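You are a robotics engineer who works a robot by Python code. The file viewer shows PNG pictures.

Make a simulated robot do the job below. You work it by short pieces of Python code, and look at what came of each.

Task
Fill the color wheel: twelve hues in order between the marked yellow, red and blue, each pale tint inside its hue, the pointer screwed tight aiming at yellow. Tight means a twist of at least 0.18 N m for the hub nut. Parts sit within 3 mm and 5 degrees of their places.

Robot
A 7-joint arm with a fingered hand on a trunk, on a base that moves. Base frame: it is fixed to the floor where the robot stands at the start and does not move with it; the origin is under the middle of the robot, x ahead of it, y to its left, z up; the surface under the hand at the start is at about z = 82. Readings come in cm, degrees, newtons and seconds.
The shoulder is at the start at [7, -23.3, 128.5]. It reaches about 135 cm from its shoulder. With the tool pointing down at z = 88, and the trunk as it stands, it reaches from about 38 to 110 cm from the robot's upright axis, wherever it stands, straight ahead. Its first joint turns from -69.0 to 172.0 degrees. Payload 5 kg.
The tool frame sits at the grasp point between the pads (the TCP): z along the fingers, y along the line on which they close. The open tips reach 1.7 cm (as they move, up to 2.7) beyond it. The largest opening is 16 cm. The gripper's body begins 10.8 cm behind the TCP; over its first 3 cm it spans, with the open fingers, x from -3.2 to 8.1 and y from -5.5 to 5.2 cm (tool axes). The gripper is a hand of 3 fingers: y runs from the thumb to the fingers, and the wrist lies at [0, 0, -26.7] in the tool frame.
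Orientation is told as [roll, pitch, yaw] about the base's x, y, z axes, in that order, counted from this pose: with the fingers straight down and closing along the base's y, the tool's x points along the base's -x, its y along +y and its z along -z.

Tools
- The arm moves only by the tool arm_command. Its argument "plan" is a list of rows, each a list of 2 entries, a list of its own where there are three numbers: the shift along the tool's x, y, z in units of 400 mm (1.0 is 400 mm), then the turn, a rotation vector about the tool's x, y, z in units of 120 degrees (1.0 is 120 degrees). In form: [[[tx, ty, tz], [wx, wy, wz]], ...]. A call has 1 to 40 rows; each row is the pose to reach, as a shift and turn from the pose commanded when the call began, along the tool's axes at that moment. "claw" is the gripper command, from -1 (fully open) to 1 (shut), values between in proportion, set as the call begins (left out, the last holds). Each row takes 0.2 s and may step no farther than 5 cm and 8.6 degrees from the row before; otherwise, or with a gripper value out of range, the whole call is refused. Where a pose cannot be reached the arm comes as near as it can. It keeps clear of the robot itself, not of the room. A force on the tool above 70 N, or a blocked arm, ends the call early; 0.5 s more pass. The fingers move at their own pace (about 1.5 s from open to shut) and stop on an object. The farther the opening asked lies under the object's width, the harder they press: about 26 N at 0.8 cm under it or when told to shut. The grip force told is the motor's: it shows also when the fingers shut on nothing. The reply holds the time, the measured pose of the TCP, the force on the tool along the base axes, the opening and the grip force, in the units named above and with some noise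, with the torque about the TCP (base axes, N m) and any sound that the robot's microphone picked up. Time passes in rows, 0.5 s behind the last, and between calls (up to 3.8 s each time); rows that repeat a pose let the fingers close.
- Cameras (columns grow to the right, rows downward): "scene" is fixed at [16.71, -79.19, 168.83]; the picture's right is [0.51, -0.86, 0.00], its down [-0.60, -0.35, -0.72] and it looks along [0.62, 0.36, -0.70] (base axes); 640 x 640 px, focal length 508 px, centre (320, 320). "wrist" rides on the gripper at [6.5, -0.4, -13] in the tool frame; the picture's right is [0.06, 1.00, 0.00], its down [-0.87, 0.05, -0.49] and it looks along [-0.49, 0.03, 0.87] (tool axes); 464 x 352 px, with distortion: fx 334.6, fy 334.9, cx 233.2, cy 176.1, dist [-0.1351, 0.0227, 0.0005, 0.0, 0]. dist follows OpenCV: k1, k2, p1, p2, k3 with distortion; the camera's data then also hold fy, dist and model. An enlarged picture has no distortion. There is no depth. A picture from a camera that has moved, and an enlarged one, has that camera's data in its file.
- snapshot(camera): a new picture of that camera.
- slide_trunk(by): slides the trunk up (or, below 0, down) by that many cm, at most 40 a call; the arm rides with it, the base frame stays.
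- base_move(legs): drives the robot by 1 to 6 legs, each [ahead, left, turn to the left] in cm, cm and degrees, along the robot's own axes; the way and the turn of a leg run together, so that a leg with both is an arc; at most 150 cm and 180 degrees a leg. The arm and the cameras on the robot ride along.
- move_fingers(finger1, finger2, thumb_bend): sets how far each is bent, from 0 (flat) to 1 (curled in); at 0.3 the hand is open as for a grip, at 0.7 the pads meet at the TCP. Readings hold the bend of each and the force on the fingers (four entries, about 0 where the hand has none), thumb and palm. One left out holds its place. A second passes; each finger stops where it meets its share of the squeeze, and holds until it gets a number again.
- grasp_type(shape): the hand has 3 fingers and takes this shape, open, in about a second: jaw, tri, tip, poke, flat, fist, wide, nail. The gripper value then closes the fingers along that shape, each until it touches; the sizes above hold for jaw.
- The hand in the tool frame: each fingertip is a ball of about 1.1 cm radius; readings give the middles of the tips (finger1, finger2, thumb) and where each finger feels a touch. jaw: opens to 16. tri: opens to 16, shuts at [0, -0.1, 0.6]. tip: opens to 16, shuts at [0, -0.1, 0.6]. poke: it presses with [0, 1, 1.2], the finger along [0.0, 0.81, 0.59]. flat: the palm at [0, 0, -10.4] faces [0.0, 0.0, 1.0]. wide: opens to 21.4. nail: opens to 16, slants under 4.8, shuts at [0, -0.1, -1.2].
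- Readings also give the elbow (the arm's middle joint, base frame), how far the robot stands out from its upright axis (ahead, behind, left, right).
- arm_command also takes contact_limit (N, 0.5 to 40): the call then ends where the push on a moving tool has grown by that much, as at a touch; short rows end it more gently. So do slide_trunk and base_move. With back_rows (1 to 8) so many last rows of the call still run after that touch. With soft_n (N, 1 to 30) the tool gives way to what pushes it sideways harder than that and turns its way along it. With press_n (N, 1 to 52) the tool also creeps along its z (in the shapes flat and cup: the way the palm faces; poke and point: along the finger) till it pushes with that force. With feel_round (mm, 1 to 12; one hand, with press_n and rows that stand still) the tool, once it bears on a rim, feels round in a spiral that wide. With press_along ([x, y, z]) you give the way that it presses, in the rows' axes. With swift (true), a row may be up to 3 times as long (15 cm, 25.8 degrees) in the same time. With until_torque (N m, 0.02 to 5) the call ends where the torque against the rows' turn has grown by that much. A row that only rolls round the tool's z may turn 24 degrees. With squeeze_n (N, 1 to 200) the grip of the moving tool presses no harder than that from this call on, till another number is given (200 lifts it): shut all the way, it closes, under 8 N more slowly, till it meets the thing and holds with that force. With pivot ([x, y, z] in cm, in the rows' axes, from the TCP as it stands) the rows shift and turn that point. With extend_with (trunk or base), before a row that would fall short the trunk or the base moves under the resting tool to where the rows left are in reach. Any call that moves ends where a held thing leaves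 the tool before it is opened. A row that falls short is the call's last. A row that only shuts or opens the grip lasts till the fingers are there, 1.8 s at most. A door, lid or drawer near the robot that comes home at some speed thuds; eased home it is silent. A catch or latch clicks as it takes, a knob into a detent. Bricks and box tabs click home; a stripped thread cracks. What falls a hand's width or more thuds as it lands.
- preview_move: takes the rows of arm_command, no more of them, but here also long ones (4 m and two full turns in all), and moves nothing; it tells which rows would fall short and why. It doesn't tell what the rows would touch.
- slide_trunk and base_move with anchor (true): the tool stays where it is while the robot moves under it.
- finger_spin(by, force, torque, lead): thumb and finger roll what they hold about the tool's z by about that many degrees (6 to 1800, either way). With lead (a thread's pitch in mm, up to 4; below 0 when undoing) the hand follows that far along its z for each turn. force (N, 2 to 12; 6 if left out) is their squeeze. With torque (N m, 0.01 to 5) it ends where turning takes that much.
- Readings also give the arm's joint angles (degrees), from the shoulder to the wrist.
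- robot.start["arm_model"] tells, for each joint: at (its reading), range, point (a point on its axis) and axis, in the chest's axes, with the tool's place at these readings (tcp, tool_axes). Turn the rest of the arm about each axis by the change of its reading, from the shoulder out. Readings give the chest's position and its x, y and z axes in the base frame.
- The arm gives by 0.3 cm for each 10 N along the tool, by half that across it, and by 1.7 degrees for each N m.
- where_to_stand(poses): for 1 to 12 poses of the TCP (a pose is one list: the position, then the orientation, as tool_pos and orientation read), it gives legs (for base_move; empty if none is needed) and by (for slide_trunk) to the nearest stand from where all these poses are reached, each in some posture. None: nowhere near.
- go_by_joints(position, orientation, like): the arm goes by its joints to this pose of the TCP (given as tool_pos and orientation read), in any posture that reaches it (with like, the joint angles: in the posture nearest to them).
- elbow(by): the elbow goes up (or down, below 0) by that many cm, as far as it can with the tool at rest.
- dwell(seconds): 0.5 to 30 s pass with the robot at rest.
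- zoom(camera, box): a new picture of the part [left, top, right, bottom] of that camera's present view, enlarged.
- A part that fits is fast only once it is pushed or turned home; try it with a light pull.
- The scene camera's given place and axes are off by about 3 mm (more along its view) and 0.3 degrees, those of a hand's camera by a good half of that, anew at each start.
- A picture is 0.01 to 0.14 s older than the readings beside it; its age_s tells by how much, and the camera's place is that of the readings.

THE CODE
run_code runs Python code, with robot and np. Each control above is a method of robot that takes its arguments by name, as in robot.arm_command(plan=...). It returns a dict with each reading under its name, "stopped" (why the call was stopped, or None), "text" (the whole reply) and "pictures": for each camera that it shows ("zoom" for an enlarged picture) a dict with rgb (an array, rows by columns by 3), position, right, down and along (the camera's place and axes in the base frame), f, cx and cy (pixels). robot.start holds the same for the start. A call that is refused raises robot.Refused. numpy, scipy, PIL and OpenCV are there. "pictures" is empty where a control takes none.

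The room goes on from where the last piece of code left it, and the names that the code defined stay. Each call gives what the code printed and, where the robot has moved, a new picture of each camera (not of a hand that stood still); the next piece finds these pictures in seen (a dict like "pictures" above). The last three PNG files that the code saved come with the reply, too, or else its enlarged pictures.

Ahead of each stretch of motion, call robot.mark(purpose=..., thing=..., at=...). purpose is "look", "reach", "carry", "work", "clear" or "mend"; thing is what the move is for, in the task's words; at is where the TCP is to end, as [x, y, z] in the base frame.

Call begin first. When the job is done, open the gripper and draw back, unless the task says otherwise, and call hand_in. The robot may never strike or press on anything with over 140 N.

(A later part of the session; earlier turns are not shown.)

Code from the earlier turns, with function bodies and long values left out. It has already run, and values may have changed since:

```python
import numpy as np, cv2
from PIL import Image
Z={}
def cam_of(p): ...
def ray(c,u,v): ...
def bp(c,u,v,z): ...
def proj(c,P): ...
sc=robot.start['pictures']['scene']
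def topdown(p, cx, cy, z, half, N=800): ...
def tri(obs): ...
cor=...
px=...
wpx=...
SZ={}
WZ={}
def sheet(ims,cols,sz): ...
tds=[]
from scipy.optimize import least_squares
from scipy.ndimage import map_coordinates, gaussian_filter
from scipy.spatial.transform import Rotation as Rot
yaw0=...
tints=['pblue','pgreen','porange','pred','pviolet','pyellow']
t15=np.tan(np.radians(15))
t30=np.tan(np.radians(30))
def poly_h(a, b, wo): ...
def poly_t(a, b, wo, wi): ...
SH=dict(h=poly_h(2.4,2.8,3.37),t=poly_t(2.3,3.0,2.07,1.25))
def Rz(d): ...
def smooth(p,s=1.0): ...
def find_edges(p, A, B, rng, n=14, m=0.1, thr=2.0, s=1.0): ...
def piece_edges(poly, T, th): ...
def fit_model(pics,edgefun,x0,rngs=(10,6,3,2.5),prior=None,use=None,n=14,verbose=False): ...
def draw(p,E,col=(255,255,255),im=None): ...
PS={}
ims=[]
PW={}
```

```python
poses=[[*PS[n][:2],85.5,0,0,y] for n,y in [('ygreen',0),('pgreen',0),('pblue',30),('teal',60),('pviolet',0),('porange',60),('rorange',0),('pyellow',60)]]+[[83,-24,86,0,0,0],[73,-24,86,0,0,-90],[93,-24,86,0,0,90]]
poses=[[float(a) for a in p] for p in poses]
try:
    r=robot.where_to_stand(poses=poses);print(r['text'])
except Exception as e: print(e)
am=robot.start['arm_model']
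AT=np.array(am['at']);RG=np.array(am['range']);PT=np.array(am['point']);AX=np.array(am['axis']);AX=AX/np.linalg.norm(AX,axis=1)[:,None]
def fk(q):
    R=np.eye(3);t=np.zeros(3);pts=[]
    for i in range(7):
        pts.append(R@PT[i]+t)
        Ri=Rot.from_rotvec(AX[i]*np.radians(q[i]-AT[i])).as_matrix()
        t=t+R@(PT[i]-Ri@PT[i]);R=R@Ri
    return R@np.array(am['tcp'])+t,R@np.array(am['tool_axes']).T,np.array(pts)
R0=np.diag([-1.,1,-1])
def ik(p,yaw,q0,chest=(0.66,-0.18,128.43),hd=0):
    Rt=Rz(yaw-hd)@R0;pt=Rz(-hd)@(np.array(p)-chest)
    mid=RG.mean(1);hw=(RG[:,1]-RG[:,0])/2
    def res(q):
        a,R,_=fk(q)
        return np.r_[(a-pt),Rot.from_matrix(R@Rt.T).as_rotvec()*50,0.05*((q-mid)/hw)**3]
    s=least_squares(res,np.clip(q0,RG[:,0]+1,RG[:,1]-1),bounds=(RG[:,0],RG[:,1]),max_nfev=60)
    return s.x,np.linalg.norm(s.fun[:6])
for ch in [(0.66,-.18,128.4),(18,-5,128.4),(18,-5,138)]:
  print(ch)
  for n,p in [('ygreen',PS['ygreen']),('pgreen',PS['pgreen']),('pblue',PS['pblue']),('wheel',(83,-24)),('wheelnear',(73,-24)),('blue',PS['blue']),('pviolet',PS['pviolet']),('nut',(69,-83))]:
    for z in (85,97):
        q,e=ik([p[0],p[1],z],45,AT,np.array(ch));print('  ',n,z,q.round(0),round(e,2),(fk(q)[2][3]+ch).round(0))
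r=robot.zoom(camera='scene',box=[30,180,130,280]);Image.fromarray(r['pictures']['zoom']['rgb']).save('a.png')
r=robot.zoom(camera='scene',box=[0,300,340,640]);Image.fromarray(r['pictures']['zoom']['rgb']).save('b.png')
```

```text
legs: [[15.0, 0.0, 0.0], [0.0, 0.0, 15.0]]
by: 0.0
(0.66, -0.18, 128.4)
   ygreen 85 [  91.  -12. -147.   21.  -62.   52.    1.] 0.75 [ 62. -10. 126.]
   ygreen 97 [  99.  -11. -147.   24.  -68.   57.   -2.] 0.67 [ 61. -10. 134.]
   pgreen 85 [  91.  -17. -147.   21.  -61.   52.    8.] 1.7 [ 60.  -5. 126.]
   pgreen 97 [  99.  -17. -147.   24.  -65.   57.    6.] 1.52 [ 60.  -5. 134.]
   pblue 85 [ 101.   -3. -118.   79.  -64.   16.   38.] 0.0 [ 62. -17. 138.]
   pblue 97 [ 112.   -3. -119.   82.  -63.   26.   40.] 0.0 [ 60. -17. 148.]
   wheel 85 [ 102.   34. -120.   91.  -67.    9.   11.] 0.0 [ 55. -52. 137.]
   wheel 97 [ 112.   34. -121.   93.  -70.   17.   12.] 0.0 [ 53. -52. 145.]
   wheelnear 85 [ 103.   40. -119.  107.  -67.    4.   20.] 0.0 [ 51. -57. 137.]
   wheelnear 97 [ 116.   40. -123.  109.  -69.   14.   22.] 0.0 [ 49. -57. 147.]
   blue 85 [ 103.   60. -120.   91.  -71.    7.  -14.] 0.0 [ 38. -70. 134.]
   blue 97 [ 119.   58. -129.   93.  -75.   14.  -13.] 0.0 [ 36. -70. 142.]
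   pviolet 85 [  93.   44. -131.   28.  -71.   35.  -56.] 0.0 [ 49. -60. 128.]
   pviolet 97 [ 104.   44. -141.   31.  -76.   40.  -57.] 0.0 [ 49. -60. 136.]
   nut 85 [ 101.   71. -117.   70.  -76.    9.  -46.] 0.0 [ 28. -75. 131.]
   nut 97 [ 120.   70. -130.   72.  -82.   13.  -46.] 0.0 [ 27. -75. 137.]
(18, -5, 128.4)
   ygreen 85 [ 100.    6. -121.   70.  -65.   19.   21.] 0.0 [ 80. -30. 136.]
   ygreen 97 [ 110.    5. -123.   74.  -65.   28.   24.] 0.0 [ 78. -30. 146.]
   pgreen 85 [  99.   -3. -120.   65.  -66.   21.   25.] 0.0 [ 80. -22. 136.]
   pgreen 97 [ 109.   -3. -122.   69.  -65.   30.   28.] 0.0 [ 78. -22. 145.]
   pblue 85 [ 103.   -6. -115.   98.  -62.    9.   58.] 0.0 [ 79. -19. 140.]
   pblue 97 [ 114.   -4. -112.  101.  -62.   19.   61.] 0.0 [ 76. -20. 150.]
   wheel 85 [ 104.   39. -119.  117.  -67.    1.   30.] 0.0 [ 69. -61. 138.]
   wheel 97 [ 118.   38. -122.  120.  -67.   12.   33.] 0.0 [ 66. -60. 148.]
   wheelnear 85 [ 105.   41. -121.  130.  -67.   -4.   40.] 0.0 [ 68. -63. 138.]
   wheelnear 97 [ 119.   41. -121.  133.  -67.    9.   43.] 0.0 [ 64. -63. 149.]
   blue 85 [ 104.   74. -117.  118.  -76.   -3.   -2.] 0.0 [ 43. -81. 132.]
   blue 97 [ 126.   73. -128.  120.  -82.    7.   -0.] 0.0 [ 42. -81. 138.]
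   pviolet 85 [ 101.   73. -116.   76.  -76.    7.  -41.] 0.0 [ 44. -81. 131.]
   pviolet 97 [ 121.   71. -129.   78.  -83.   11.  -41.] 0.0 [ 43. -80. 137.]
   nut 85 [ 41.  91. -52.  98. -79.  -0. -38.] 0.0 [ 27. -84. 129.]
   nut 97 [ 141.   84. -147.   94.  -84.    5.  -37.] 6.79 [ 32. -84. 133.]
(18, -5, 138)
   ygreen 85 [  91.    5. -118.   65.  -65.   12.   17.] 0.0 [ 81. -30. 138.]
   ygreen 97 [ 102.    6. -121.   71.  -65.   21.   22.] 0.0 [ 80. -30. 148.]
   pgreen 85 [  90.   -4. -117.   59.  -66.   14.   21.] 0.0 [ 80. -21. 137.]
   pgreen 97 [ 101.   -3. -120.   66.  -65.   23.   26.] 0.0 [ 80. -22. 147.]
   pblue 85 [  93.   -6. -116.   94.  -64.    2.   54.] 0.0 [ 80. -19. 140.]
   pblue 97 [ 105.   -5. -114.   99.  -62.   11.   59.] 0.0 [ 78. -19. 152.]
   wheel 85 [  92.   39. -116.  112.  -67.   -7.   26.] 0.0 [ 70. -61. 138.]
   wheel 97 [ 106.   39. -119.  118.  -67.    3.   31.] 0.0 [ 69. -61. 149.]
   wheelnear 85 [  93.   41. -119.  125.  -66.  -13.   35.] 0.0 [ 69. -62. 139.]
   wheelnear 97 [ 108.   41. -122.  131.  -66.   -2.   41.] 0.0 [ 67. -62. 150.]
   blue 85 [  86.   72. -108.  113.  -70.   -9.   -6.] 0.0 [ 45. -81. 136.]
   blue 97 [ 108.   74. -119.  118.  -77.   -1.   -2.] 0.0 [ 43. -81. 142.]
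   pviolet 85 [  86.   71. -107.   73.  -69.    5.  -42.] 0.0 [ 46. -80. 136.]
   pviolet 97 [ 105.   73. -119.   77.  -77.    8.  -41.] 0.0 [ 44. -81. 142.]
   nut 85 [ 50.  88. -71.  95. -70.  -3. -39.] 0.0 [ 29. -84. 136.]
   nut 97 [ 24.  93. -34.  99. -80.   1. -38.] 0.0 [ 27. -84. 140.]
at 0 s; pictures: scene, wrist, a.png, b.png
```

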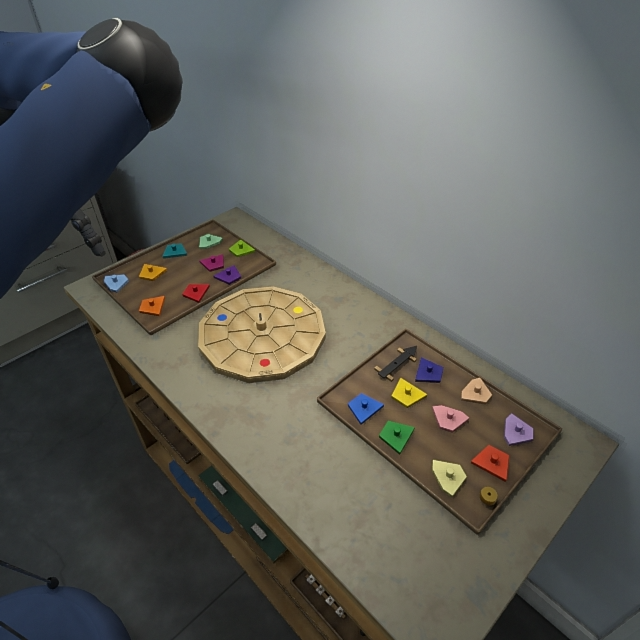

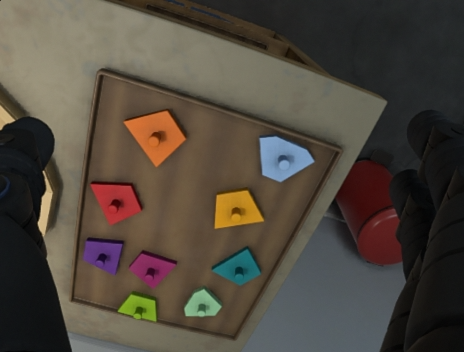

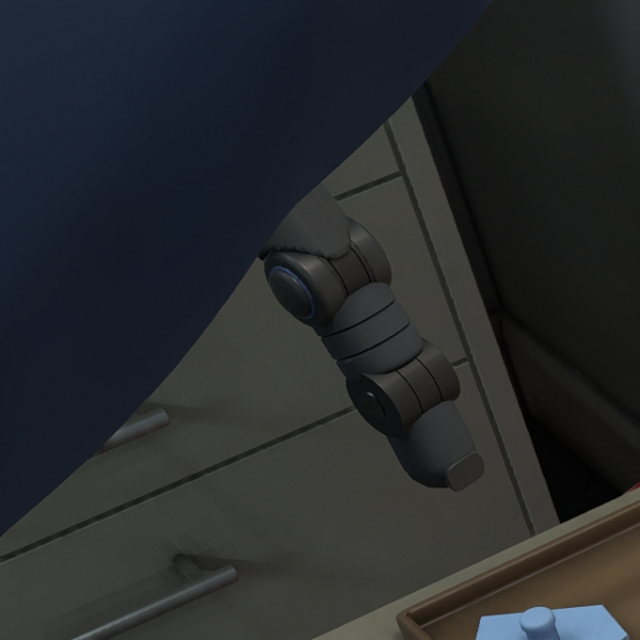

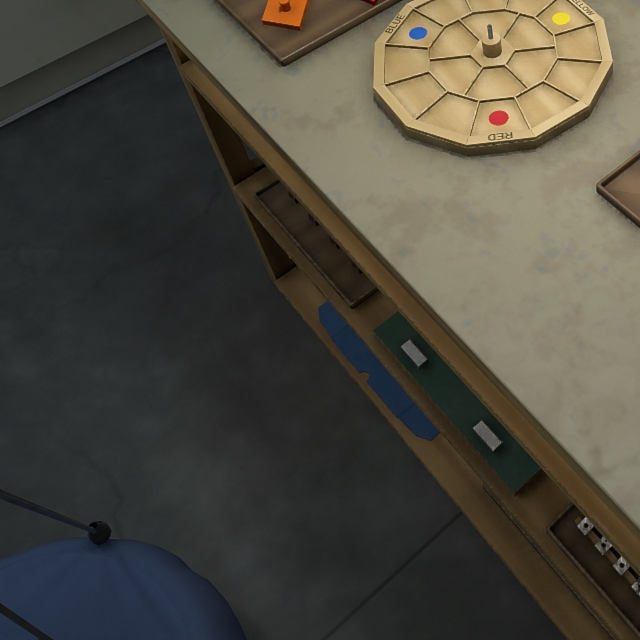

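```python
robot.mark(purpose='reach',thing='yellow-orange hue piece',at=[82.3,14.2,106.9])
r=robot.base_move(legs=[[14,0,0]]);print(r['text'])
r=robot.grasp_type(shape='tip');print(r['text'])
last=r
```

```text
time: 1.7
tool_pos: [82.4, 14.12, 107.02]
orientation: [0.0, 0.1, -0.2]
contact_force: [-0.9, -1.2, 0.0]
moment: [-0.05, 0.01, -0.01]
finger_gap: 15.98
grasp_force: 0.0
shape: jaw
bend: [0.3, 0.3, 0.3]
finger forces: [0.0, 0.0, 0.1, 0.0, 0.0, 0.0]
fingertips: [[1.47, 9.02, 0.71], [-1.53, 8.99, 0.72], [0.02, -9.19, 0.58]]
joint angles: [111.9, 8.1, -100.1, 99.8, -79.4, 20.0, 91.7]
elbow: [73.48, -27.87, 148.9]
trunk travel left (down, up): [-67.5, 26.5]
robot x, y, heading: [14.48, -0.05, -0.2]
stands out: [73.0, 28.0, 28.0, 34.9]
chest position: [14.81, -0.11, 128.37]
chest axes: [[1.0, -0.0017, -0.0036], [0.0017, 1.0, 0.0016], [0.0036, -0.0016, 1.0]]
time: 2.6
tool_pos: [82.58, 14.06, 106.97]
orientation: [0.0, 0.2, -0.2]
contact_force: [-0.4, -1.2, -0.6]
moment: [-0.01, 0.01, 0.01]
finger_gap: 15.98
grasp_force: 0.0
shape: tip
bend: [0.3, 0.3, 0.3]
finger forces: [0.0, 0.0, 0.0, 0.0, 0.0, 0.0]
fingertips: [[1.47, 9.02, 0.71], [-1.53, 8.99, 0.72], [0.02, -9.19, 0.58]]
joint angles: [111.9, 8.1, -100.2, 99.7, -79.4, 20.0, 91.5]
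elbow: [73.6, -27.38, 148.59]
trunk travel left (down, up): [-67.5, 26.5]
robot x, y, heading: [14.44, -0.05, -0.2]
stands out: [73.3, 28.0, 28.0, 34.9]
chest position: [14.97, -0.17, 128.36]
chest axes: [[1.0, -0.0017, -0.0049], [0.0017, 1.0, 0.0016], [0.0049, -0.0016, 1.0]]
at 3 s; pictures: scene, wrist
```

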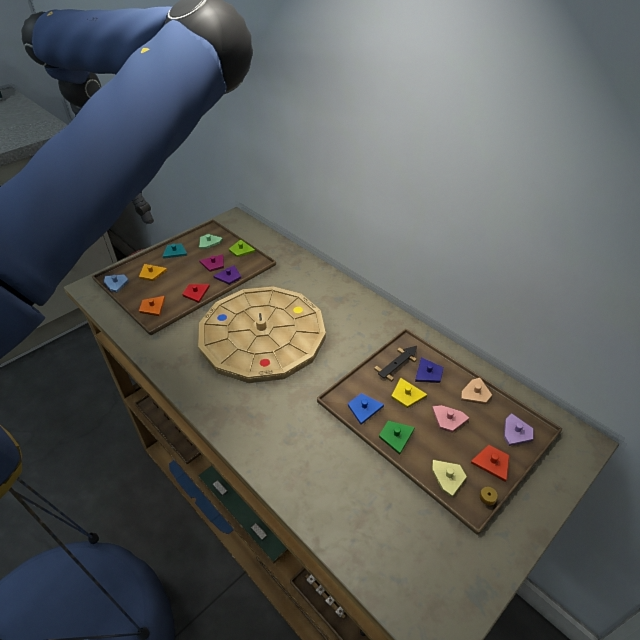

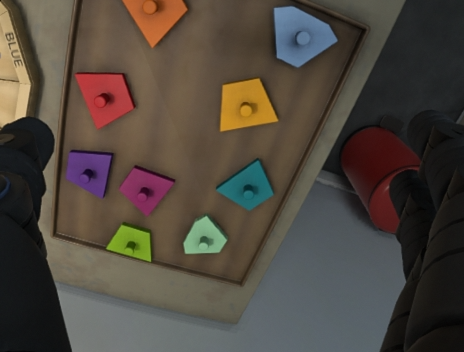

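```python
def zoom_at(cam,c,P,half):
    u,v=proj(c,P)
    if cam=='wrist':
        hw,hh=half*464/352,half;Wd,H=464,352
    else: hw=hh=half;Wd=H=640
    u=np.clip(u,hw,Wd-hw);v=np.clip(v,hh,H-hh)
    return robot.zoom(camera=cam,box=[float(u-hw),float(v-hh),float(u+hw),float(v+hh)])['pictures']['zoom']
wc1=seen['wrist'];print(cam_of(wc1))
WZ1={};PW1={};ims=[]
for n in wpx:
    if n=='orange': continue
    k='t' if n in tints else 'h'
    WZ1[n]=p=zoom_at('wrist',wc1,[*PW[n][:2],83.2],38)
    f=lambda x:piece_edges(SH[k],(Rz(x[2]),np.array([x[0],x[1],x[3]])),0.7)
    f0=lambda x:f([*x,84.2])
    x,e,m=fit_model([p],f0,PW[n]-[0.6,0,0],rngs=(30,20,12,6,3))
    x1,e,m=fit_model([p],f,[*x,84.2],rngs=(6,3,3))
    xa,ea,m=fit_model([WZ[n]],f,[*PW[n],83.2],rngs=(10,6,3,3))
    ob=[(WZ[n],proj(WZ[n],xa[[0,1,3]])),(p,proj(p,x1[[0,1,3]]))]
    PW1[n]=x1
    print(n,x1.round(2),round(e,2),xa.round(2),round(ea,2),'tri',tri(ob)[0].round(2),tri(ob)[1],p['position'])
    ims.append(draw(p,f(x1)))
Image.fromarray(sheet(ims,3,(464,352))).save('a.png')
```

```text
{'position': array([ 76.15,  13.63, 120.03]), 'right': array([-0.0614,  0.9981,  0.0034]), 'down': array([0.8703, 0.0519, 0.4899]), 'along': array([ 0.4888,  0.033 , -0.8718]), 'f': 334.6, 'cx': 233.2, 'cy': 176.1, 'fy': 334.9, 'dist': array([-0.1351,  0.0227,  0.0005,  0.    ,  0.    ]), 'model': 'radial', 'age_s': 0.035}
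red [ 8.716e+01  7.000e-02 -7.419e+01  8.399e+01] 0.22 [ 86.94   0.11 -74.31  84.26] 0.26 tri [87.18  0.   83.91] [array([ 1.1, -0.1]), array([-1.3,  0. ])] [ 76.15  13.63 120.03]
yorange [87.26 15.79 14.27 84.37] 0.33 [87.11 15.71 14.32 84.32] 0.22 tri [87.4  15.77 83.91] [array([1.6, 0.1]), array([-1.8, -0.2])] [ 76.15  13.63 120.03]
teal [  97.87   16.99 -137.81   84.21] 0.13 [  97.64   16.89 -137.76   84.32] 0.15 tri [98.04 16.97 83.92] [array([1.4, 0.2]), array([-1.6, -0.1])] [ 76.15  13.63 120.03]
rviolet [99.06  3.87 55.24 84.08] 0.43 [98.39  4.25 55.22 83.99] 0.21 tri [100.14   3.6   82.32] [array([-6.3,  1. ]), array([ 6.8, -0.7])] [ 76.15  13.63 120.03]
violet [96.86 -3.16 73.15 84.05] 0.39 [96.78 -3.24 73.2  84.07] 0.38 tri [96.98 -3.3  83.86] [array([ 1.4, -0.3]), array([-1.7,  0.2])] [ 76.15  13.63 120.03]
ygreen [107.91   1.39 -17.14  84.3 ] 0.13 [107.61   1.35 -17.1   84.44] 0.13 tri [108.24   1.22  83.95] [array([ 1.3, -0.2]), array([-1.6,  0.3])] [ 76.15  13.63 120.03]
pblue [ 79.57  20.97 159.25  83.72] 0.31 [ 79.52  20.81 159.56  83.96] 0.24 tri [79.55 20.88 83.9 ] [array([2.3, 0.3]), array([-2.3, -0.2])] [ 76.15  13.63 120.03]
pgreen [ 106.66   11.59 -113.2    83.89] 0.14 [ 106.93   11.48 -113.56   83.67] 0.22 tri [106.7   11.54  83.86] [array([1.4, 0. ]), array([-1.7, -0. ])] [ 76.15  13.63 120.03]
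at 3 s; pictures: a.png
```

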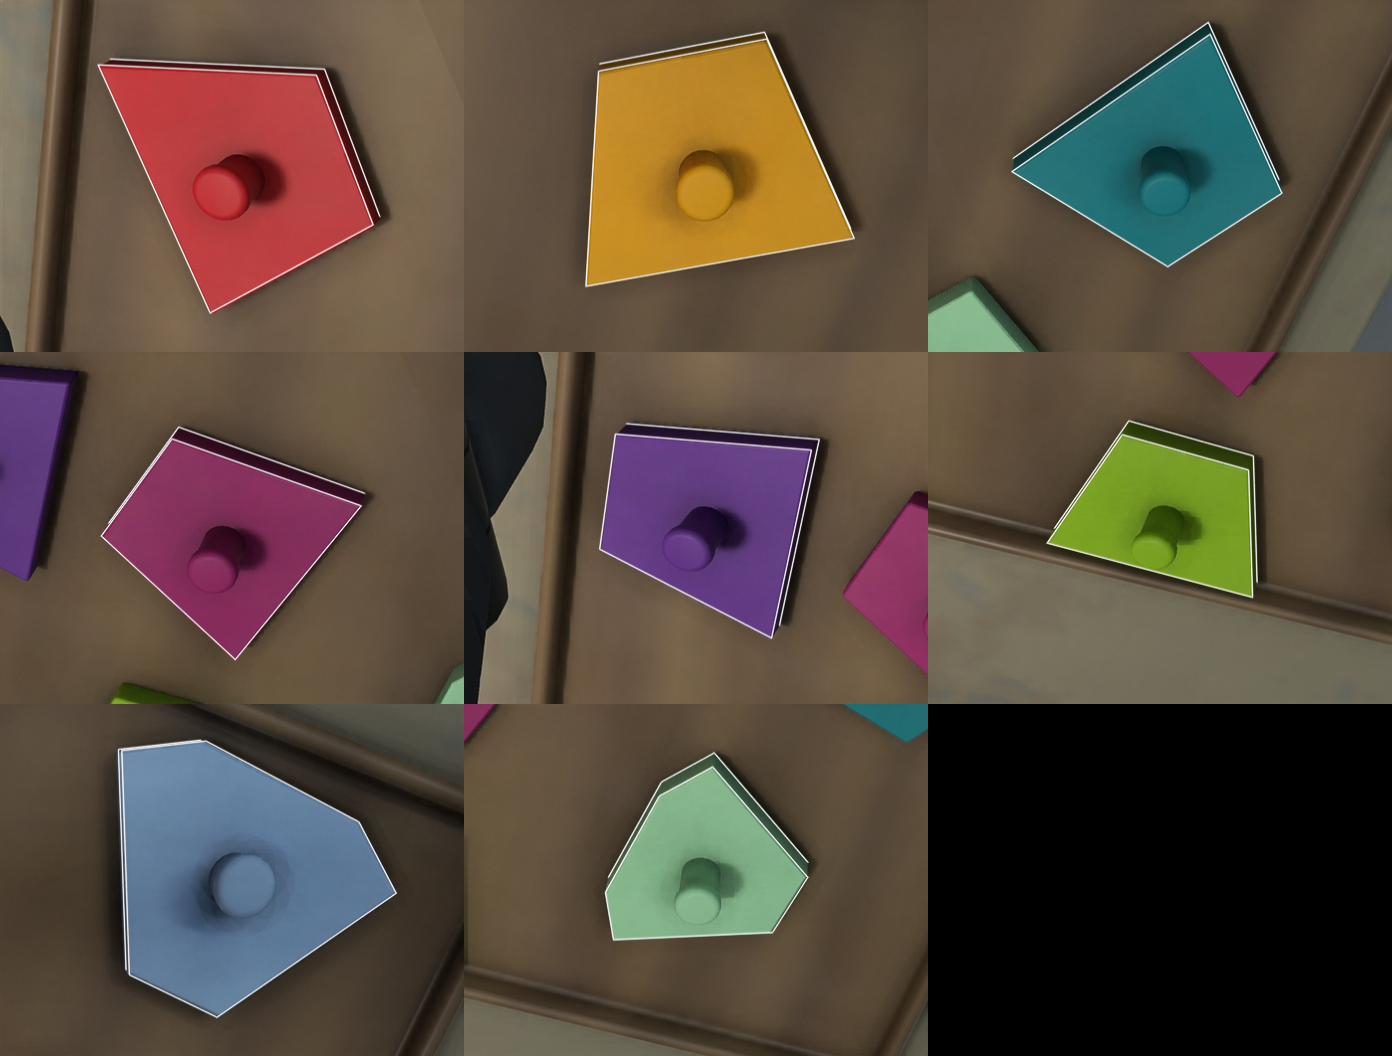

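```python
ZT=83.9
def circ_edges(c,r,R=np.eye(3),N=24,kind='top'):
    a=np.linspace(0,2*np.pi,N+1);rr=r/np.cos(np.pi/N)
    P=c+np.c_[rr*np.cos(a),rr*np.sin(a),0*a]@R.T
    return [(P[i],P[i+1],kind,(P[i]+P[i+1]-2*c)/(2*r)) for i in range(N)]
for n in ['red','yorange','teal','violet','ygreen','rviolet']:
    f=lambda x:piece_edges(poly_h(2.4,x[3],x[4]),(Rz(x[2]),np.array([x[0],x[1],ZT])),x[5])
    x,e,m=fit_model([WZ1[n]],lambda x:f([*x,2.8,3.37,.7]),[*bp(WZ1[n],*proj(WZ1[n],PW1[n][[0,1,3]]),ZT)[:2],PW1[n][2]],rngs=(10,6,3))
    x,e,m=fit_model([WZ1[n]],f,[*x,2.8,3.37,.7],rngs=(8,6,3,3));print(n,x.round(3),round(e,2))
for n in ['pblue','pgreen']:
    f=lambda x:piece_edges(poly_t(2.3,x[3],x[4],x[5]),(Rz(x[2]),np.array([x[0],x[1],ZT])),x[6])
    x,e,m=fit_model([WZ1[n]],f,[*bp(WZ1[n],*proj(WZ1[n],PW1[n][[0,1,3]]),ZT)[:2],PW1[n][2],3.0,2.07,1.25,.7],rngs=(8,6,3,3));print(n,x.round(3),round(e,2))
# knob by hand-picked centres of the cap (zoom sheet coordinates)
np.set_printoptions(suppress=True,precision=3,linewidth=160)
k1=dict(red=(221,191),yorange=(705-464,191),teal=(1165-928,193),violet=(689,546),pblue=(244,885-704),pgreen=(698-464,903-704),ygreen=(1155-928,548-352))
k1['violet']=(689-464,546-352)
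k0=dict(red=(682-464,210),yorange=(1151-928,222),teal=(238,577-352),violet=(1151-928,561-352),pblue=(690-464,913-704),pgreen=(1154-928,925-704),ygreen=(231,920-704))
for n in k1:
    P,e=tri([(WZ1[n],k1[n]),(WZ[n],k0[n])])
    c0=bp(WZ1[n],*proj(WZ1[n],PW1[n][[0,1,3]]),ZT)
    print(n,P.round(2),'local',(Rz(-PW1[n][2])@(P-c0)).round(2))
```

```text
red [ 8.7188e+01  3.0000e-02 -7.4158e+01  2.7710e+00  3.3750e+00  9.1500e-01] 0.18
yorange [87.432 15.824 14.278  2.826  3.421 -0.   ] 0.06
teal [  98.047   17.003 -137.817    2.834    3.402    0.746] 0.07
violet [96.95  -3.231 73.151  2.801  3.395  0.79 ] 0.09
ygreen [108.288   1.248 -17.139   2.848   3.407   0.818] 0.08
rviolet [99.18   3.825 55.272  2.799  3.398  0.815] 0.11
pblue [ 79.57   20.913 159.486   2.952   2.084   1.275   0.7  ] 0.1
pgreen [ 106.663   11.596 -113.198    2.933    2.085    1.288    0.756] 0.09
red [87.19 -0.07 85.27] local [ 0.1  -0.03  1.37]
yorange [87.42 15.79 85.37] local [ 0.   -0.03  1.47]
teal [98.15 16.97 85.18] local [-0.04  0.09  1.28]
violet [96.8  -3.18 85.48] local [0.01 0.15 1.58]
pblue [79.53 20.89 85.26] local [0.01 0.05 1.36]
pgreen [106.45  11.55  85.52] local [ 0.12 -0.18  1.62]
ygreen [108.06   1.26  85.53] local [-0.2  -0.05  1.63]
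at 3 s; pictures: none, as the robot has not moved
```

```python
SH=dict(h=poly_h(2.4,2.82,3.405),t=poly_t(2.3,2.94,2.085,1.28));TH=0.8
kind=lambda n:'t' if n in tints else 'h'
def fit_piece(pics,n,x0,z=None,rngs=(14,8,4,3),**kw):
    z=ZT if z is None else z
    f=lambda x:piece_edges(SH[kind(n)],(Rz(x[2]),np.array([x[0],x[1],z])),TH)
    x,e,m=fit_model(pics,f,x0,rngs=rngs,**kw);return x,e,m,f(x)
POS={}
for n in wpx:
    if n in WZ1:
        p=WZ1[n];x0=[*bp(p,*proj(p,PW1[n][[0,1,3]]),ZT)[:2],PW1[n][2]]
    else:
        p=WZ[n];x0=[*bp(p,*proj(p,[*PW[n][:2],83.2]),ZT)[:2],PW[n][2]]
    POS[n]=fit_piece([p],n,x0)[0]
    print(n,POS[n])
# scene image points of the top-face corners
SUV={}
for n in px:
    f=lambda x:piece_edges(SH[kind(n)],(Rz(x[2]),np.array([x[0],x[1],x[3]])),TH)
    x,e,m=fit_model([SZ[n]],f,[*PS[n],83.2],rngs=(8,6,3,3))
    SUV[n]=proj(sc,np.array([E[0] for E in f(x) if E[2]=='top']))
def corrected(c,d):
    R=Rot.from_rotvec(np.radians(d[3:6])).as_matrix();c=dict(c)
    c['position']=c['position']+d[:3]
    for k in('right','down','along'): c[k]=R@c[k]
    return c
def corners(n,x,z=None): return np.c_[SH[kind(n)],np.zeros(len(SH[kind(n)]))]@Rz(x[2]).T+[x[0],x[1],ZT if z is None else z]
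def calib_scene(known,extra=()):
    free=[n for n in px if n not in known]
    def res(v):
        c=corrected(cam_of(sc),v[:6]);r=[]
        for n in known: r.append((proj(c,corners(n,known[n]))-SUV[n]).ravel()/0.3)
        for i,n in enumerate(free): r.append((proj(c,corners(n,v[6+3*i:9+3*i]))-SUV[n]).ravel()/0.1)
        for P,uv in extra: r.append((proj(c,P)-uv).ravel()/0.3)
        a=v[:3]@sc['along'];r+= [(v[:3]-a*sc['along'])/0.4,[a/1.2],v[3:6]/0.4]
        return np.concatenate(r)
    s=least_squares(res,np.r_[np.zeros(6),np.concatenate([PS[n] for n in free]) if free else []],loss='soft_l1')
    return s.x[:6],{n:s.x[6+3*i:9+3*i] for i,n in enumerate(free)},np.abs(s.fun).mean()
DS,fr,e=calib_scene(POS);print(DS,e,DS[:3]@sc['along'])
for n in fr: print(n,fr[n],fr[n]-PS[n])
for n in POS:
    c=corrected(cam_of(sc),DS);print(n,(bp(c,*SUV[n].T,ZT)-corners(n,POS[n])).mean(0))
```

```text
orange [ 77.481   5.786 -58.006]
red [ 87.212   0.034 -74.234]
yorange [87.426 15.826 14.278]
teal [  98.052   17.006 -137.82 ]
rviolet [99.186  3.835 55.244]
violet [96.954 -3.219 73.105]
ygreen [108.272   1.253 -17.116]
pblue [ 79.573  20.913 159.483]
pgreen [ 106.663   11.596 -113.211]
[ 0.718  0.474  0.426  0.324 -0.171  0.076] 0.2745788215667965 0.32082224770672735
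bviolet [ 92.273 -62.148 101.764] [0.982 1.1   0.13 ]
yellow [ 84.237 -60.429 -11.333] [ 1.006  1.065 -0.106]
blue [  76.496  -54.199 -107.459] [1.    1.03  0.003]
green [ 73.699 -62.662 -91.35 ] [ 0.966  1.016 -0.072]
rorange [ 77.524 -80.833 175.545] [0.871 1.012 0.134]
porange [ 92.053 -72.896  77.909] [ 0.959  1.056 -0.091]
pred [ 82.81  -70.258   8.245] [ 0.932  1.04  -0.01 ]
pviolet [ 86.694 -82.938 102.637] [0.908 1.048 0.057]
pyellow [ 70.481 -74.681 138.42 ] [0.917 1.018 0.043]
orange [0.017 0.05  0.   ]
red [-0.012 -0.007 -0.   ]
yorange [-0.009 -0.037  0.   ]
teal [-0.031 -0.024  0.   ]
rviolet [-0.016 -0.012  0.   ]
violet [-0.007  0.    -0.   ]
ygreen [-0.012 -0.012  0.   ]
pblue [-0.011 -0.026  0.   ]
pgreen [-0.028 -0.009  0.   ]
at 3 s; pictures: none, as the robot has not moved
```

```python
POS.update(fr)
SC=lambda p:corrected(p,DS)
def wheel_polys(g):
    Ao,Ar,Am,w,Ah=g
    # outer pocket (axis +X)
    c15=np.cos(np.pi/12);c30=np.cos(np.pi/6)
    hy=lambda x:x*t15-w/c15
    po=np.array([[Ar,-hy(Ar)],[Ar,hy(Ar)],[Am+w,hy(Am+w)],[Am+w,-hy(Am+w)]])
    a=Am-w;wo=a*t15;wi=Ah*t30-w/c30
    pi_=poly_t(a,-Ah,wo,wi)
    rim=np.array([[Ao/c15*np.cos(np.radians(15+30*i)),Ao/c15*np.sin(np.radians(15+30*i))] for i in range(12)])
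    return po,pi_,rim
def wheel_edges(x,g,R=None,skip=()):
    # x: cx,cy,ztop,yaw(yellow)
    po,pi_,rim=wheel_polys(g);E=[];c=np.array(x[:3]);R=np.eye(3) if R is None else R
    def add(poly,ang):
        P=np.c_[poly,np.zeros(len(poly))]@(R@Rz(ang)).T+c
        for i in range(len(P)): E.append((P[i],P[(i+1)%len(P)],'top',np.array([0,0,1.])))
    add(rim,x[3])
    for k in range(12):
        if ('h',k) not in skip: add(po,x[3]+30*k)
    for k in range(6):
        if ('t',k) not in skip: add(pi_,x[3]+60*k)
    return E
ZW=robot.zoom(camera='scene',box=[192,262,332,402])['pictures']['zoom']
WQ=[robot.zoom(camera='scene',box=b)['pictures']['zoom'] for b in ([192,275,272,355],[252,275,332,355],[192,315,272,395],[252,315,332,395])]
p=SC(ZW)
cz=bp(SC(Z['wheel']),cor[:,0],cor[:,1],84.5).mean(0);print(cz)
G=[14.55,13.25,7.85,0.1,2.4]
f=lambda x:wheel_edges([x[0],x[1],84.5,x[2]],x[3:])
x,e,m=fit_model([p],f,[cz[0],cz[1],-21,*G],rngs=(4,3,2),n=6);print(x,e,m)
WQc=[SC(q) for q in WQ]
x,e,m=fit_model(WQc,f,x,rngs=(3,2.5,2.5),n=6);print(x,e,m)
WX=[x[0],x[1],84.5,x[2]];G=x[3:]
Image.fromarray(sheet([draw(q,f(x),(255,0,0)) for q in WQc],2,(640,640))).save('a.png')
print(wheel_polys(G)[:2]);print(SH)
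```

```text
[ 84.323 -22.933  84.5  ]
[ 84.197 -23.03  -21.12   14.682  13.486   7.967   0.      2.416] 0.5554669049195732 559
[ 84.206 -23.022 -21.12   14.682  13.47    7.97   -0.      2.411] 0.6233066479547544 898
(array([[13.47 , -3.609],
       [13.47 ,  3.609],
       [ 7.97 ,  2.136],
       [ 7.97 , -2.136]]), array([[ 7.971, -2.136],
       [ 7.971,  2.136],
       [ 6.903,  3.985],
       [ 2.411,  1.392],
       [ 2.411, -1.392],
       [ 6.903, -3.985]]))
{'h': array([[ 2.4  , -3.405],
       [ 2.4  ,  3.405],
       [-2.82 ,  2.006],
       [-2.82 , -2.006]]), 't': array([[ 2.3  , -2.085],
       [ 2.3  ,  2.085],
       [ 1.339,  3.75 ],
       [-2.94 ,  1.28 ],
       [-2.94 , -1.28 ],
       [ 1.339, -3.75 ]])}
at 3 s; pictures: a.png
```

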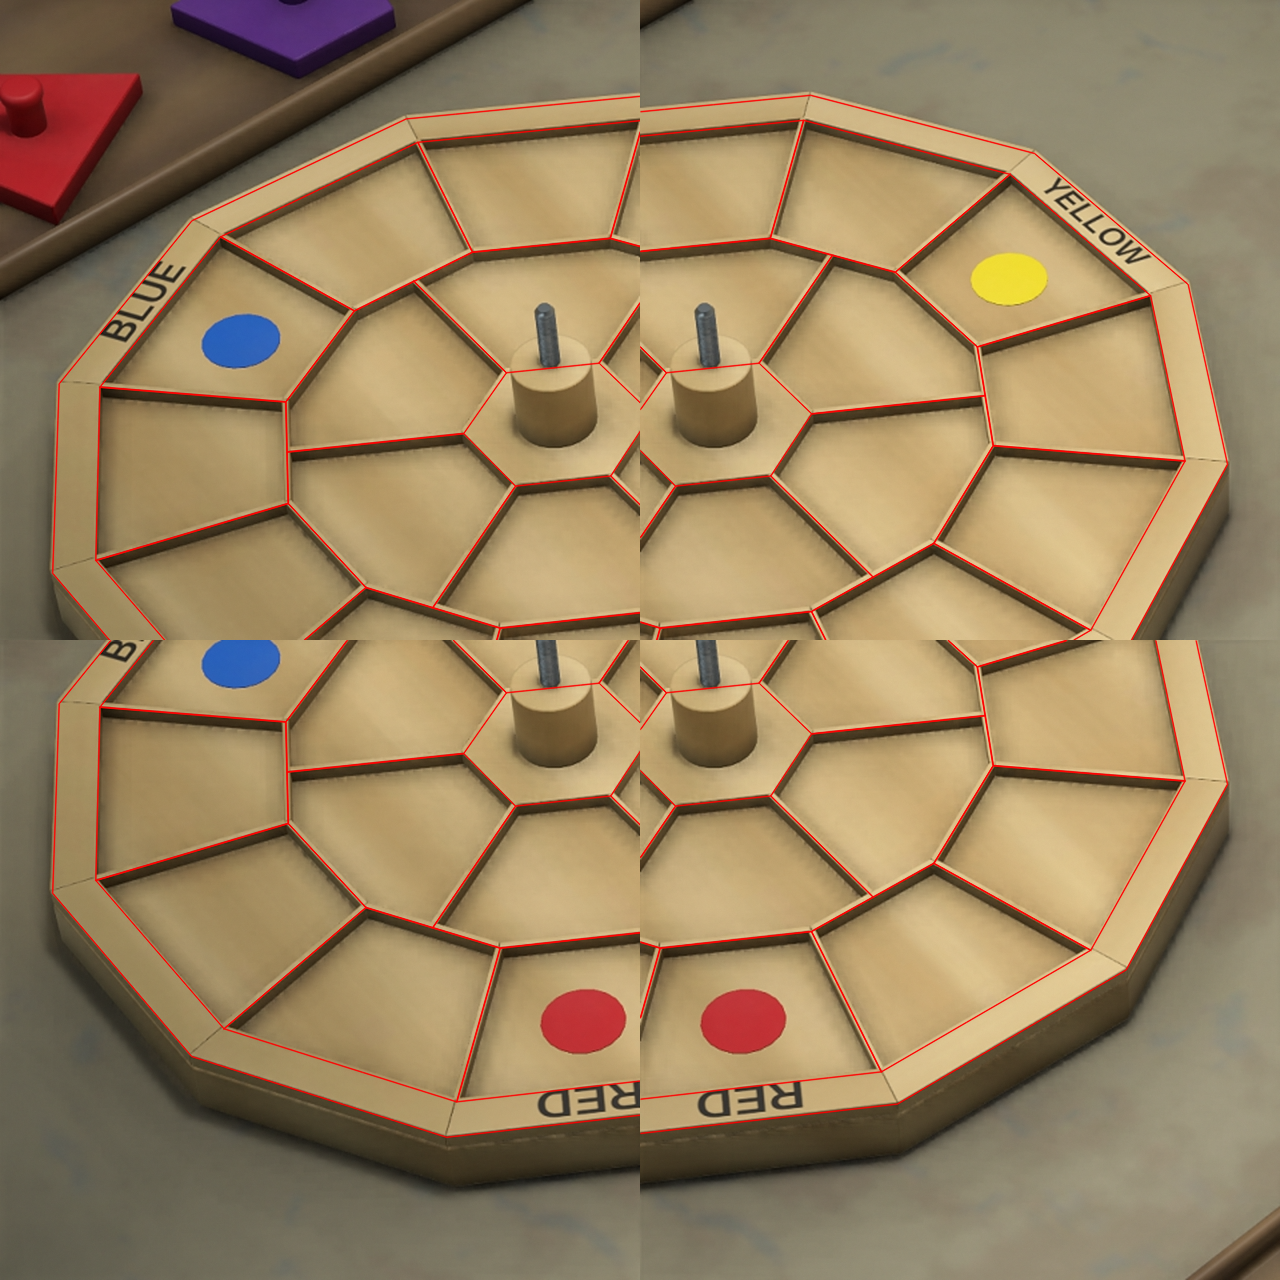

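```python
def find_signed(p,A,B,inw,rng,n=8,m=0.12,thr=1.2,s=0.8):
    t=np.linspace(m,1-m,n)[:,None];P=A+(B-A)*t
    if ((P-p['position'])@p['along']).min()<3: return np.zeros((0,5))
    uv=proj(p,P);d=proj(p,P+(B-A)*.01)-uv;d/=np.linalg.norm(d,axis=1)[:,None];nr=np.stack([-d[:,1],d[:,0]],1)
    nr*=np.sign(((proj(p,P+inw*.01)-uv)*nr).sum(1))[:,None]
    k='_l%g'%s
    if k not in p: p[k]=smooth(p,s).mean(-1)
    im=p[k];o=np.arange(-rng-1,rng+1.01,.25);prof=0
    for sh in (-2,-1,0,1,2):
        S=uv[:,None]+o[None,:,None]*nr[:,None]+sh*d[:,None]
        prof=prof+map_coordinates(im,[S[...,1]-.5,S[...,0]-.5],order=1,mode='nearest')/5
    g=prof[:,:-4]-prof[:,4:];oo=o[2:-2];out=[];H,Wd=im.shape
    for i in range(n):
        if not(4<uv[i,0]<Wd-4 and 4<uv[i,1]<H-4): continue
        k=np.argmax(g[i]*np.exp(-.5*(oo/(rng*.9))**2))
        while 0<k<len(oo)-1 and max(g[i,k-1],g[i,k+1])>g[i,k]: k+=1 if g[i,k+1]>g[i,k-1] else -1
        if k<2 or k>len(oo)-3 or g[i,k]<thr: continue
        # the wall top must look like wood
        q=uv[i]+(oo[k]-1.2)*nr[i];c=p['rgb'][int(np.clip(q[1],0,H-1)),int(np.clip(q[0],0,Wd-1))].astype(float)
        if not(c[0]>70 and 0.7<c[1]/c[0]<0.97 and 0.4<c[2]/c[0]<0.8): continue
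        w=np.clip(g[i,k-2:k+3]-g[i,k-2:k+3].min(),1e-6,None);ok=(w*oo[k-2:k+3]).sum()/w.sum()
        out.append((t[i,0],*(uv[i]+ok*nr[i]),*nr[i]))
    return np.array(out).reshape(-1,5)
def fit_wheel(pics,f,x0,rngs=(5,3,2.5),prior=None,n=8,keep=None):
    x=np.array(x0,float)
    for rng in rngs:
        E=f(x);obs=[]
        for p in pics:
            for ei,(A,B,_,_) in enumerate(E):
                e=(B-A)/np.linalg.norm(B-A);left=np.cross([0,0,1.],e)
                inw=-left if ei<12 else left
                v=p['position']-(A+B)/2;far=inw@v/np.linalg.norm(v)>0.06
                M=find_signed(p,A,B,inw,rng,n=n)
                if keep is not None and len(M): M=M[keep(p,M[:,1:3])]
                if len(M): obs.append((p,ei,M,1. if (far or ei<12) else .5))
        def res(x):
            E=f(x);r=[w*((proj(p,E[ei][0]+(E[ei][1]-E[ei][0])*M[:,:1])-M[:,1:3])*M[:,3:5]).sum(1) for p,ei,M,w in obs]
            if prior is not None: r.append(prior(x))
            return np.concatenate(r)
        s=least_squares(res,x,loss='cauchy',f_scale=max(.4,rng/6));x=s.x
    r=res(x);fit_wheel.obs=obs
    return x,np.median(np.abs(r)),len(r)
f=lambda x:wheel_edges([x[0],x[1],84.5,x[2]],x[3:])
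x,e,m=fit_wheel(WQc,f,[84.27,-22.95,-21.1,14.68,13.47,7.97,.1,2.41],rngs=(6,4,3));print(x,e,m)
WX=[x[0],x[1],84.5,x[2]];G=x[3:]
Image.fromarray(sheet([draw(q,f(x),(255,0,0)) for q in WQc],2,(640,640))).save('a.png')
print(wheel_polys(G)[:2])
```

```text
[ 84.281 -22.952 -21.129  14.744  13.468   7.975   0.09    2.463] 0.12489731396293706 1356
(array([[13.468, -3.515],
       [13.468,  3.515],
       [ 8.065,  2.068],
       [ 8.065, -2.068]]), array([[ 7.885, -2.113],
       [ 7.885,  2.113],
       [ 6.873,  3.864],
       [ 2.463,  1.318],
       [ 2.463, -1.318],
       [ 6.873, -3.864]]))
at 3 s; pictures: a.png
```

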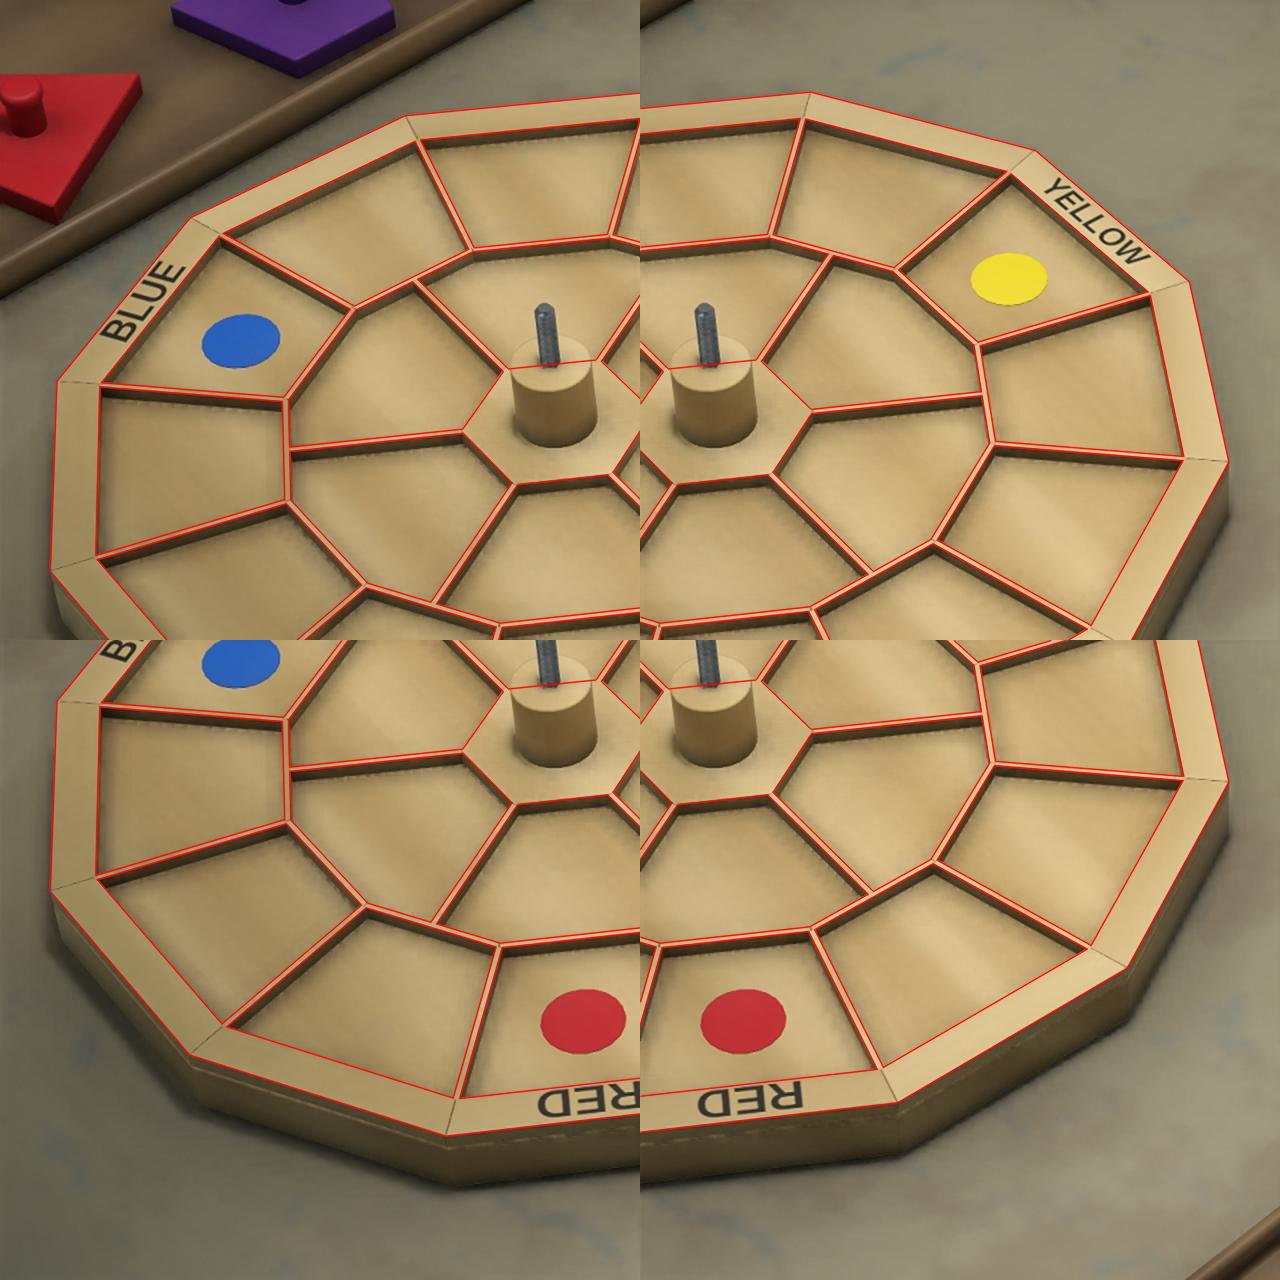

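```python
def Rof(o): return Rot.from_euler('xyz',o,degrees=True).as_matrix()@R0
def Ryaw(y): return Rz(y)@R0
CMD=dict(p=np.array([82.52,14.08,106.98]),R=Rof([0,0.15,-0.2]),yaw=-0.2)
def rows_of(poses):
    p0,Rc=CMD['p'],CMD['R']
    return [[[float(a) for a in Rc.T@(p-p0)/40],[float(a) for a in rv/np.radians(120)]] for p,rv in ((p,relrv(Rc,R,y)) for p,R,y in poses)]
def relrv(Rc,R,y):
    return Rot.from_matrix(Rc.T@R).as_rotvec()
def path(way,yaw=None,vmax=4.6,wmax=8.2,blend=2.5,acc=1.6,tilt=None,yspan=(0,1),hold=0):
    """smooth rows through way points; yaw turns along the way"""
    P=[CMD['p']]+[np.array(w,float) for w in way]
    pts=[P[0]]
    for i in range(1,len(P)-1):
        a,b=P[i-1]-P[i],P[i+1]-P[i];la,lb=np.linalg.norm(a),np.linalg.norm(b)
        if la<1e-6 or lb<1e-6: continue
        A=P[i]+a/la*min(blend,la*.5);B=P[i]+b/lb*min(blend*2,lb*.5)
        for t in np.linspace(0,1,12): pts.append((1-t)**2*A+2*t*(1-t)*P[i]+t*t*B)
    pts.append(P[-1]);pts=np.array(pts)
    s=np.r_[0,np.cumsum(np.linalg.norm(np.diff(pts,axis=0),axis=1))];L=max(s[-1],1e-6)
    y0=CMD['yaw'];y1=y0 if yaw is None else yaw
    u=np.linspace(0,1,400);X=np.stack([np.interp(u*L,s+np.arange(len(s))*1e-9,pts[:,i]) for i in range(3)],1)
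    fy=np.clip((u-yspan[0])/(yspan[1]-yspan[0]),0,1);Y=y0+(y1-y0)*fy
    cost=np.maximum(np.linalg.norm(np.diff(X,axis=0),axis=1)/vmax,np.abs(np.diff(Y))/wmax)+1e-9
    C=np.r_[0,np.cumsum(cost)];tot=C[-1]
    for N in range(1,200):
        i=np.arange(N)+.5;w=np.minimum(1,np.minimum(i,N-i)/acc+.08)
        if w.sum()>=tot: break
    cs=np.cumsum(w)/w.sum()*tot;uu=np.interp(cs,C,u)
    T0=Rot.from_matrix(CMD['R']@Ryaw(y0).T).as_rotvec();T1=np.zeros(3) if tilt is None else np.radians(tilt)
    out=[]
    for a in uu:
        y=np.interp(a,u,Y);T=Rot.from_rotvec(T0+(T1-T0)*a).as_matrix()
        out.append((np.array([np.interp(a,u,X[:,i]) for i in range(3)]),T@Ryaw(y),y))
    return out+[out[-1]]*hold
LOG=[]
def brief(r):
    print('t',r['time'],'pos',r['tool_pos'],'ori',r['orientation'],'F',r['contact_force'],'M',r['moment'],'gap',r['finger_gap'],'gf',r['grasp_force'],'q',r['joint angles'],'stop',r['stopped'])
def run(poses,quiet=False,**kw):
    global last
    r=robot.arm_command(plan=rows_of(poses),**kw);last=r
    if r['stopped'] is None and 'press_n' not in kw and 'soft_n' not in kw:
        CMD.update(p=poses[-1][0].copy(),R=poses[-1][1].copy(),yaw=poses[-1][2])
    else:
        sync(r,poses[-1][2])
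    LOG.append((dict(CMD),{k:v for k,v in r.items() if k!='pictures'}))
    if not quiet:
        brief(r);print('   meas-cmd',(np.array(r['tool_pos'])-CMD['p']).round(2),np.degrees(Rot.from_matrix(Rof(r['orientation'])@CMD['R'].T).as_rotvec()).round(2))
        extra=[l for l in r['text'].split('\n') if l.split(':')[0] not in robot.start]
        if extra: print('   ',extra)
    return r
def sync(r,near):
    y=r['orientation'][2];y=near+(y-near+180)%360-180
    CMD.update(p=np.array(r['tool_pos'],float),R=Rof(r['orientation']),yaw=y)
def prev(poses):
    r=robot.preview_move(plan=rows_of(poses));return r['text']
n='yorange';tgt=[*POS[n][:2],89.5]
ps=path([[tgt[0],tgt[1],95],tgt],yaw=15);print(len(ps),prev(ps))
robot.mark(purpose='reach',thing='yellow-orange hue piece',at=[tgt[0],tgt[1],85.8])
r=run(ps,claw=0.56);print(r['text'])
```

```text
6 every row is in reach
fingertips at the last pose, as now bent (base frame): [[83.6, 24.3, 88.8], [86.5, 25.1, 88.8], [89.8, 7.1, 89.0]]
t 5.0 pos [87.44, 16.07, 89.53] ori [0.2, 0.0, 15.1] F [-0.3, 0.0, 0.5] M [-0.01, -0.02, 0.0] gap 3.89 gf 12.1 q [105.1, 2.5, -114.6, 92.0, -65.4, 14.0, 74.1] stop None
   meas-cmd [0.01 0.24 0.03] [0.19 0.05 0.1 ]
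    ["joints allow a turn about the tool's z of: [100.0, -260.0]"]
time: 5.0
tool_pos: [87.44, 16.07, 89.53]
orientation: [0.2, 0.0, 15.1]
contact_force: [-0.3, 0.0, 0.5]
moment: [-0.01, -0.02, 0.0]
finger_gap: 3.89
grasp_force: 12.1
shape: tip
bend: [0.62, 0.62, 0.59]
finger forces: [0.0, 0.1, 0.0, 0.0, 0.1, 0.1]
fingertips: [[1.53, 2.72, 0.62], [-1.47, 2.7, 0.64], [0.07, -3.27, 0.51]]
joint angles: [105.1, 2.5, -114.6, 92.0, -65.4, 14.0, 74.1]
elbow: [75.89, -22.47, 141.75]
joints allow a turn about the tool's z of: [100.0, -260.0]
trunk travel left (down, up): [-67.5, 26.5]
robot x, y, heading: [14.44, -0.05, -0.2]
stands out: [77.7, 28.0, 28.0, 32.0]
chest position: [14.76, -0.21, 128.53]
chest axes: [[1.0, -0.0017, -0.0051], [0.0017, 1.0, 0.0013], [0.0051, -0.0013, 1.0]]
at 5 s; pictures: scene, wrist
```

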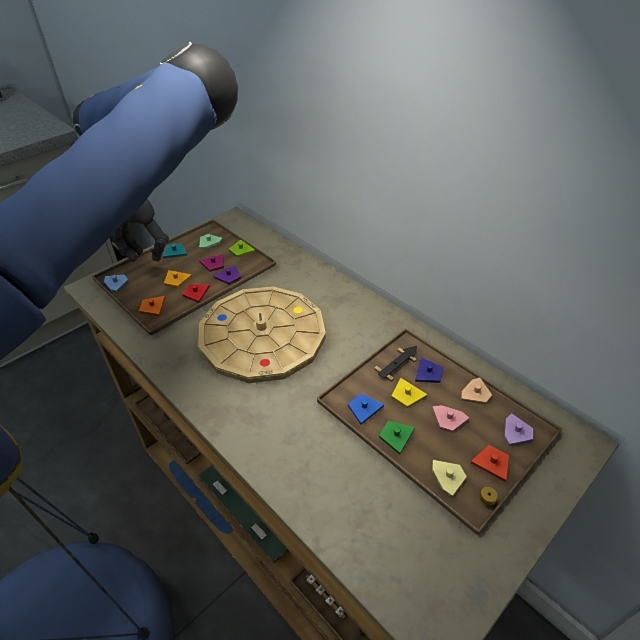

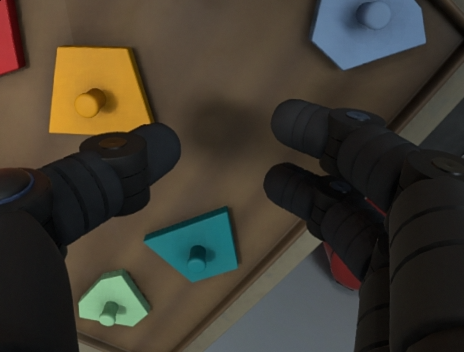

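```python
wc=seen['wrist'];s2=SC(seen['scene'])
P=bp(wc,93,98,ZT);print(P,bp(s2,178,278,ZT))
ims=[]
p=zoom_at('wrist',wc,P,70);x,e,m,E=fit_piece([p],'yorange',[P[0],P[1],14],rngs=(25,15,8,4,3));print('wrist yorange',x,e,m);ims.append(draw(p,E));xy=x
for n,h in (('teal',55),('pgreen',45),('pblue',60)):
    p=zoom_at('wrist',wc,[*POS[n][:2],ZT],h);x,e,m,E=fit_piece([p],n,POS[n]);print('wrist',n,x,x-POS[n],e,m);ims.append(draw(p,E))
Image.fromarray(sheet(ims,2,(464,352))).save('a.png')
def scene_check(names,est=None,show='b.png'):
    ims=[];out={}
    for n in names:
        x0=POS[n] if est is None or n not in est else est[n]
        p=SC(zoom_at('scene',SC(cam_of(sc)),[*x0[:2],ZT],40));x,e,m,E=fit_piece([p],n,x0);out[n]=x
        print('scene',n,x,(x-POS[n]).round(2),round(e,2),m);ims.append(draw(p,E)[140:500,140:500])
    if show: Image.fromarray(sheet(ims,min(6,len(ims)),(240,240))).save(show)
    return out
o=scene_check(list(px),dict(yorange=xy))
Image.fromarray(robot.zoom(camera='scene',box=[85,185,285,385])['pictures']['zoom']['rgb']).save('c.png')
```

```text
[88.812  7.826 83.9  ] [88.924  7.555 83.9  ]
wrist yorange [88.711  8.066 14.64 ] 0.5449344151726638 63
wrist teal [  97.949   16.813 -137.933] [-0.103 -0.193 -0.113] 0.34120630659930146 70
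wrist pgreen [ 106.497   11.449 -112.883] [-0.167 -0.147  0.328] 0.353426413087288 122
wrist pblue [ 79.608  20.685 157.946] [ 0.035 -0.228 -1.537] 0.9374335436149646 54
scene orange [ 77.498   5.845 -57.988] [0.02 0.06 0.02] 0.14 84
scene red [ 87.208   0.039 -74.142] [-0.    0.    0.09] 0.13 84
scene yorange [88.701  8.125 14.909] [ 1.27 -7.7   0.63] 0.19 84
scene teal [  98.022   16.983 -137.707] [-0.03 -0.02  0.11] 0.11 67
scene rviolet [99.185  3.829 55.12 ] [-0.   -0.01 -0.12] 0.16 81
scene violet [96.953 -3.22  73.211] [-0.   -0.    0.11] 0.1 83
scene ygreen [108.267   1.251 -16.999] [-0.   -0.    0.12] 0.21 84
scene pblue [ 79.567  20.901 159.105] [-0.01 -0.01 -0.38] 0.24 109
scene pgreen [ 106.647   11.594 -113.24 ] [-0.02 -0.   -0.03] 0.32 126
scene bviolet [ 92.275 -62.14  101.787] [0.   0.01 0.02] 0.29 70
scene yellow [ 84.229 -60.427 -11.325] [-0.01  0.    0.01] 0.2 84
scene blue [  76.499  -54.195 -107.491] [ 0.    0.   -0.03] 0.16 84
scene green [ 73.701 -62.671 -91.499] [ 0.   -0.01 -0.15] 0.21 70
scene rorange [ 77.531 -80.832 175.491] [ 0.01  0.   -0.05] 0.23 70
scene porange [ 92.046 -72.898  78.138] [-0.01 -0.    0.23] 0.16 106
scene pred [ 82.812 -70.258   8.145] [ 0.   0.  -0.1] 0.13 126
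scene pviolet [ 86.694 -82.942 102.673] [ 0.   -0.    0.04] 0.14 126
scene pyellow [ 70.482 -74.681 138.342] [ 0.   -0.   -0.08] 0.25 112
at 5 s; pictures: a.png, b.png, c.png
```

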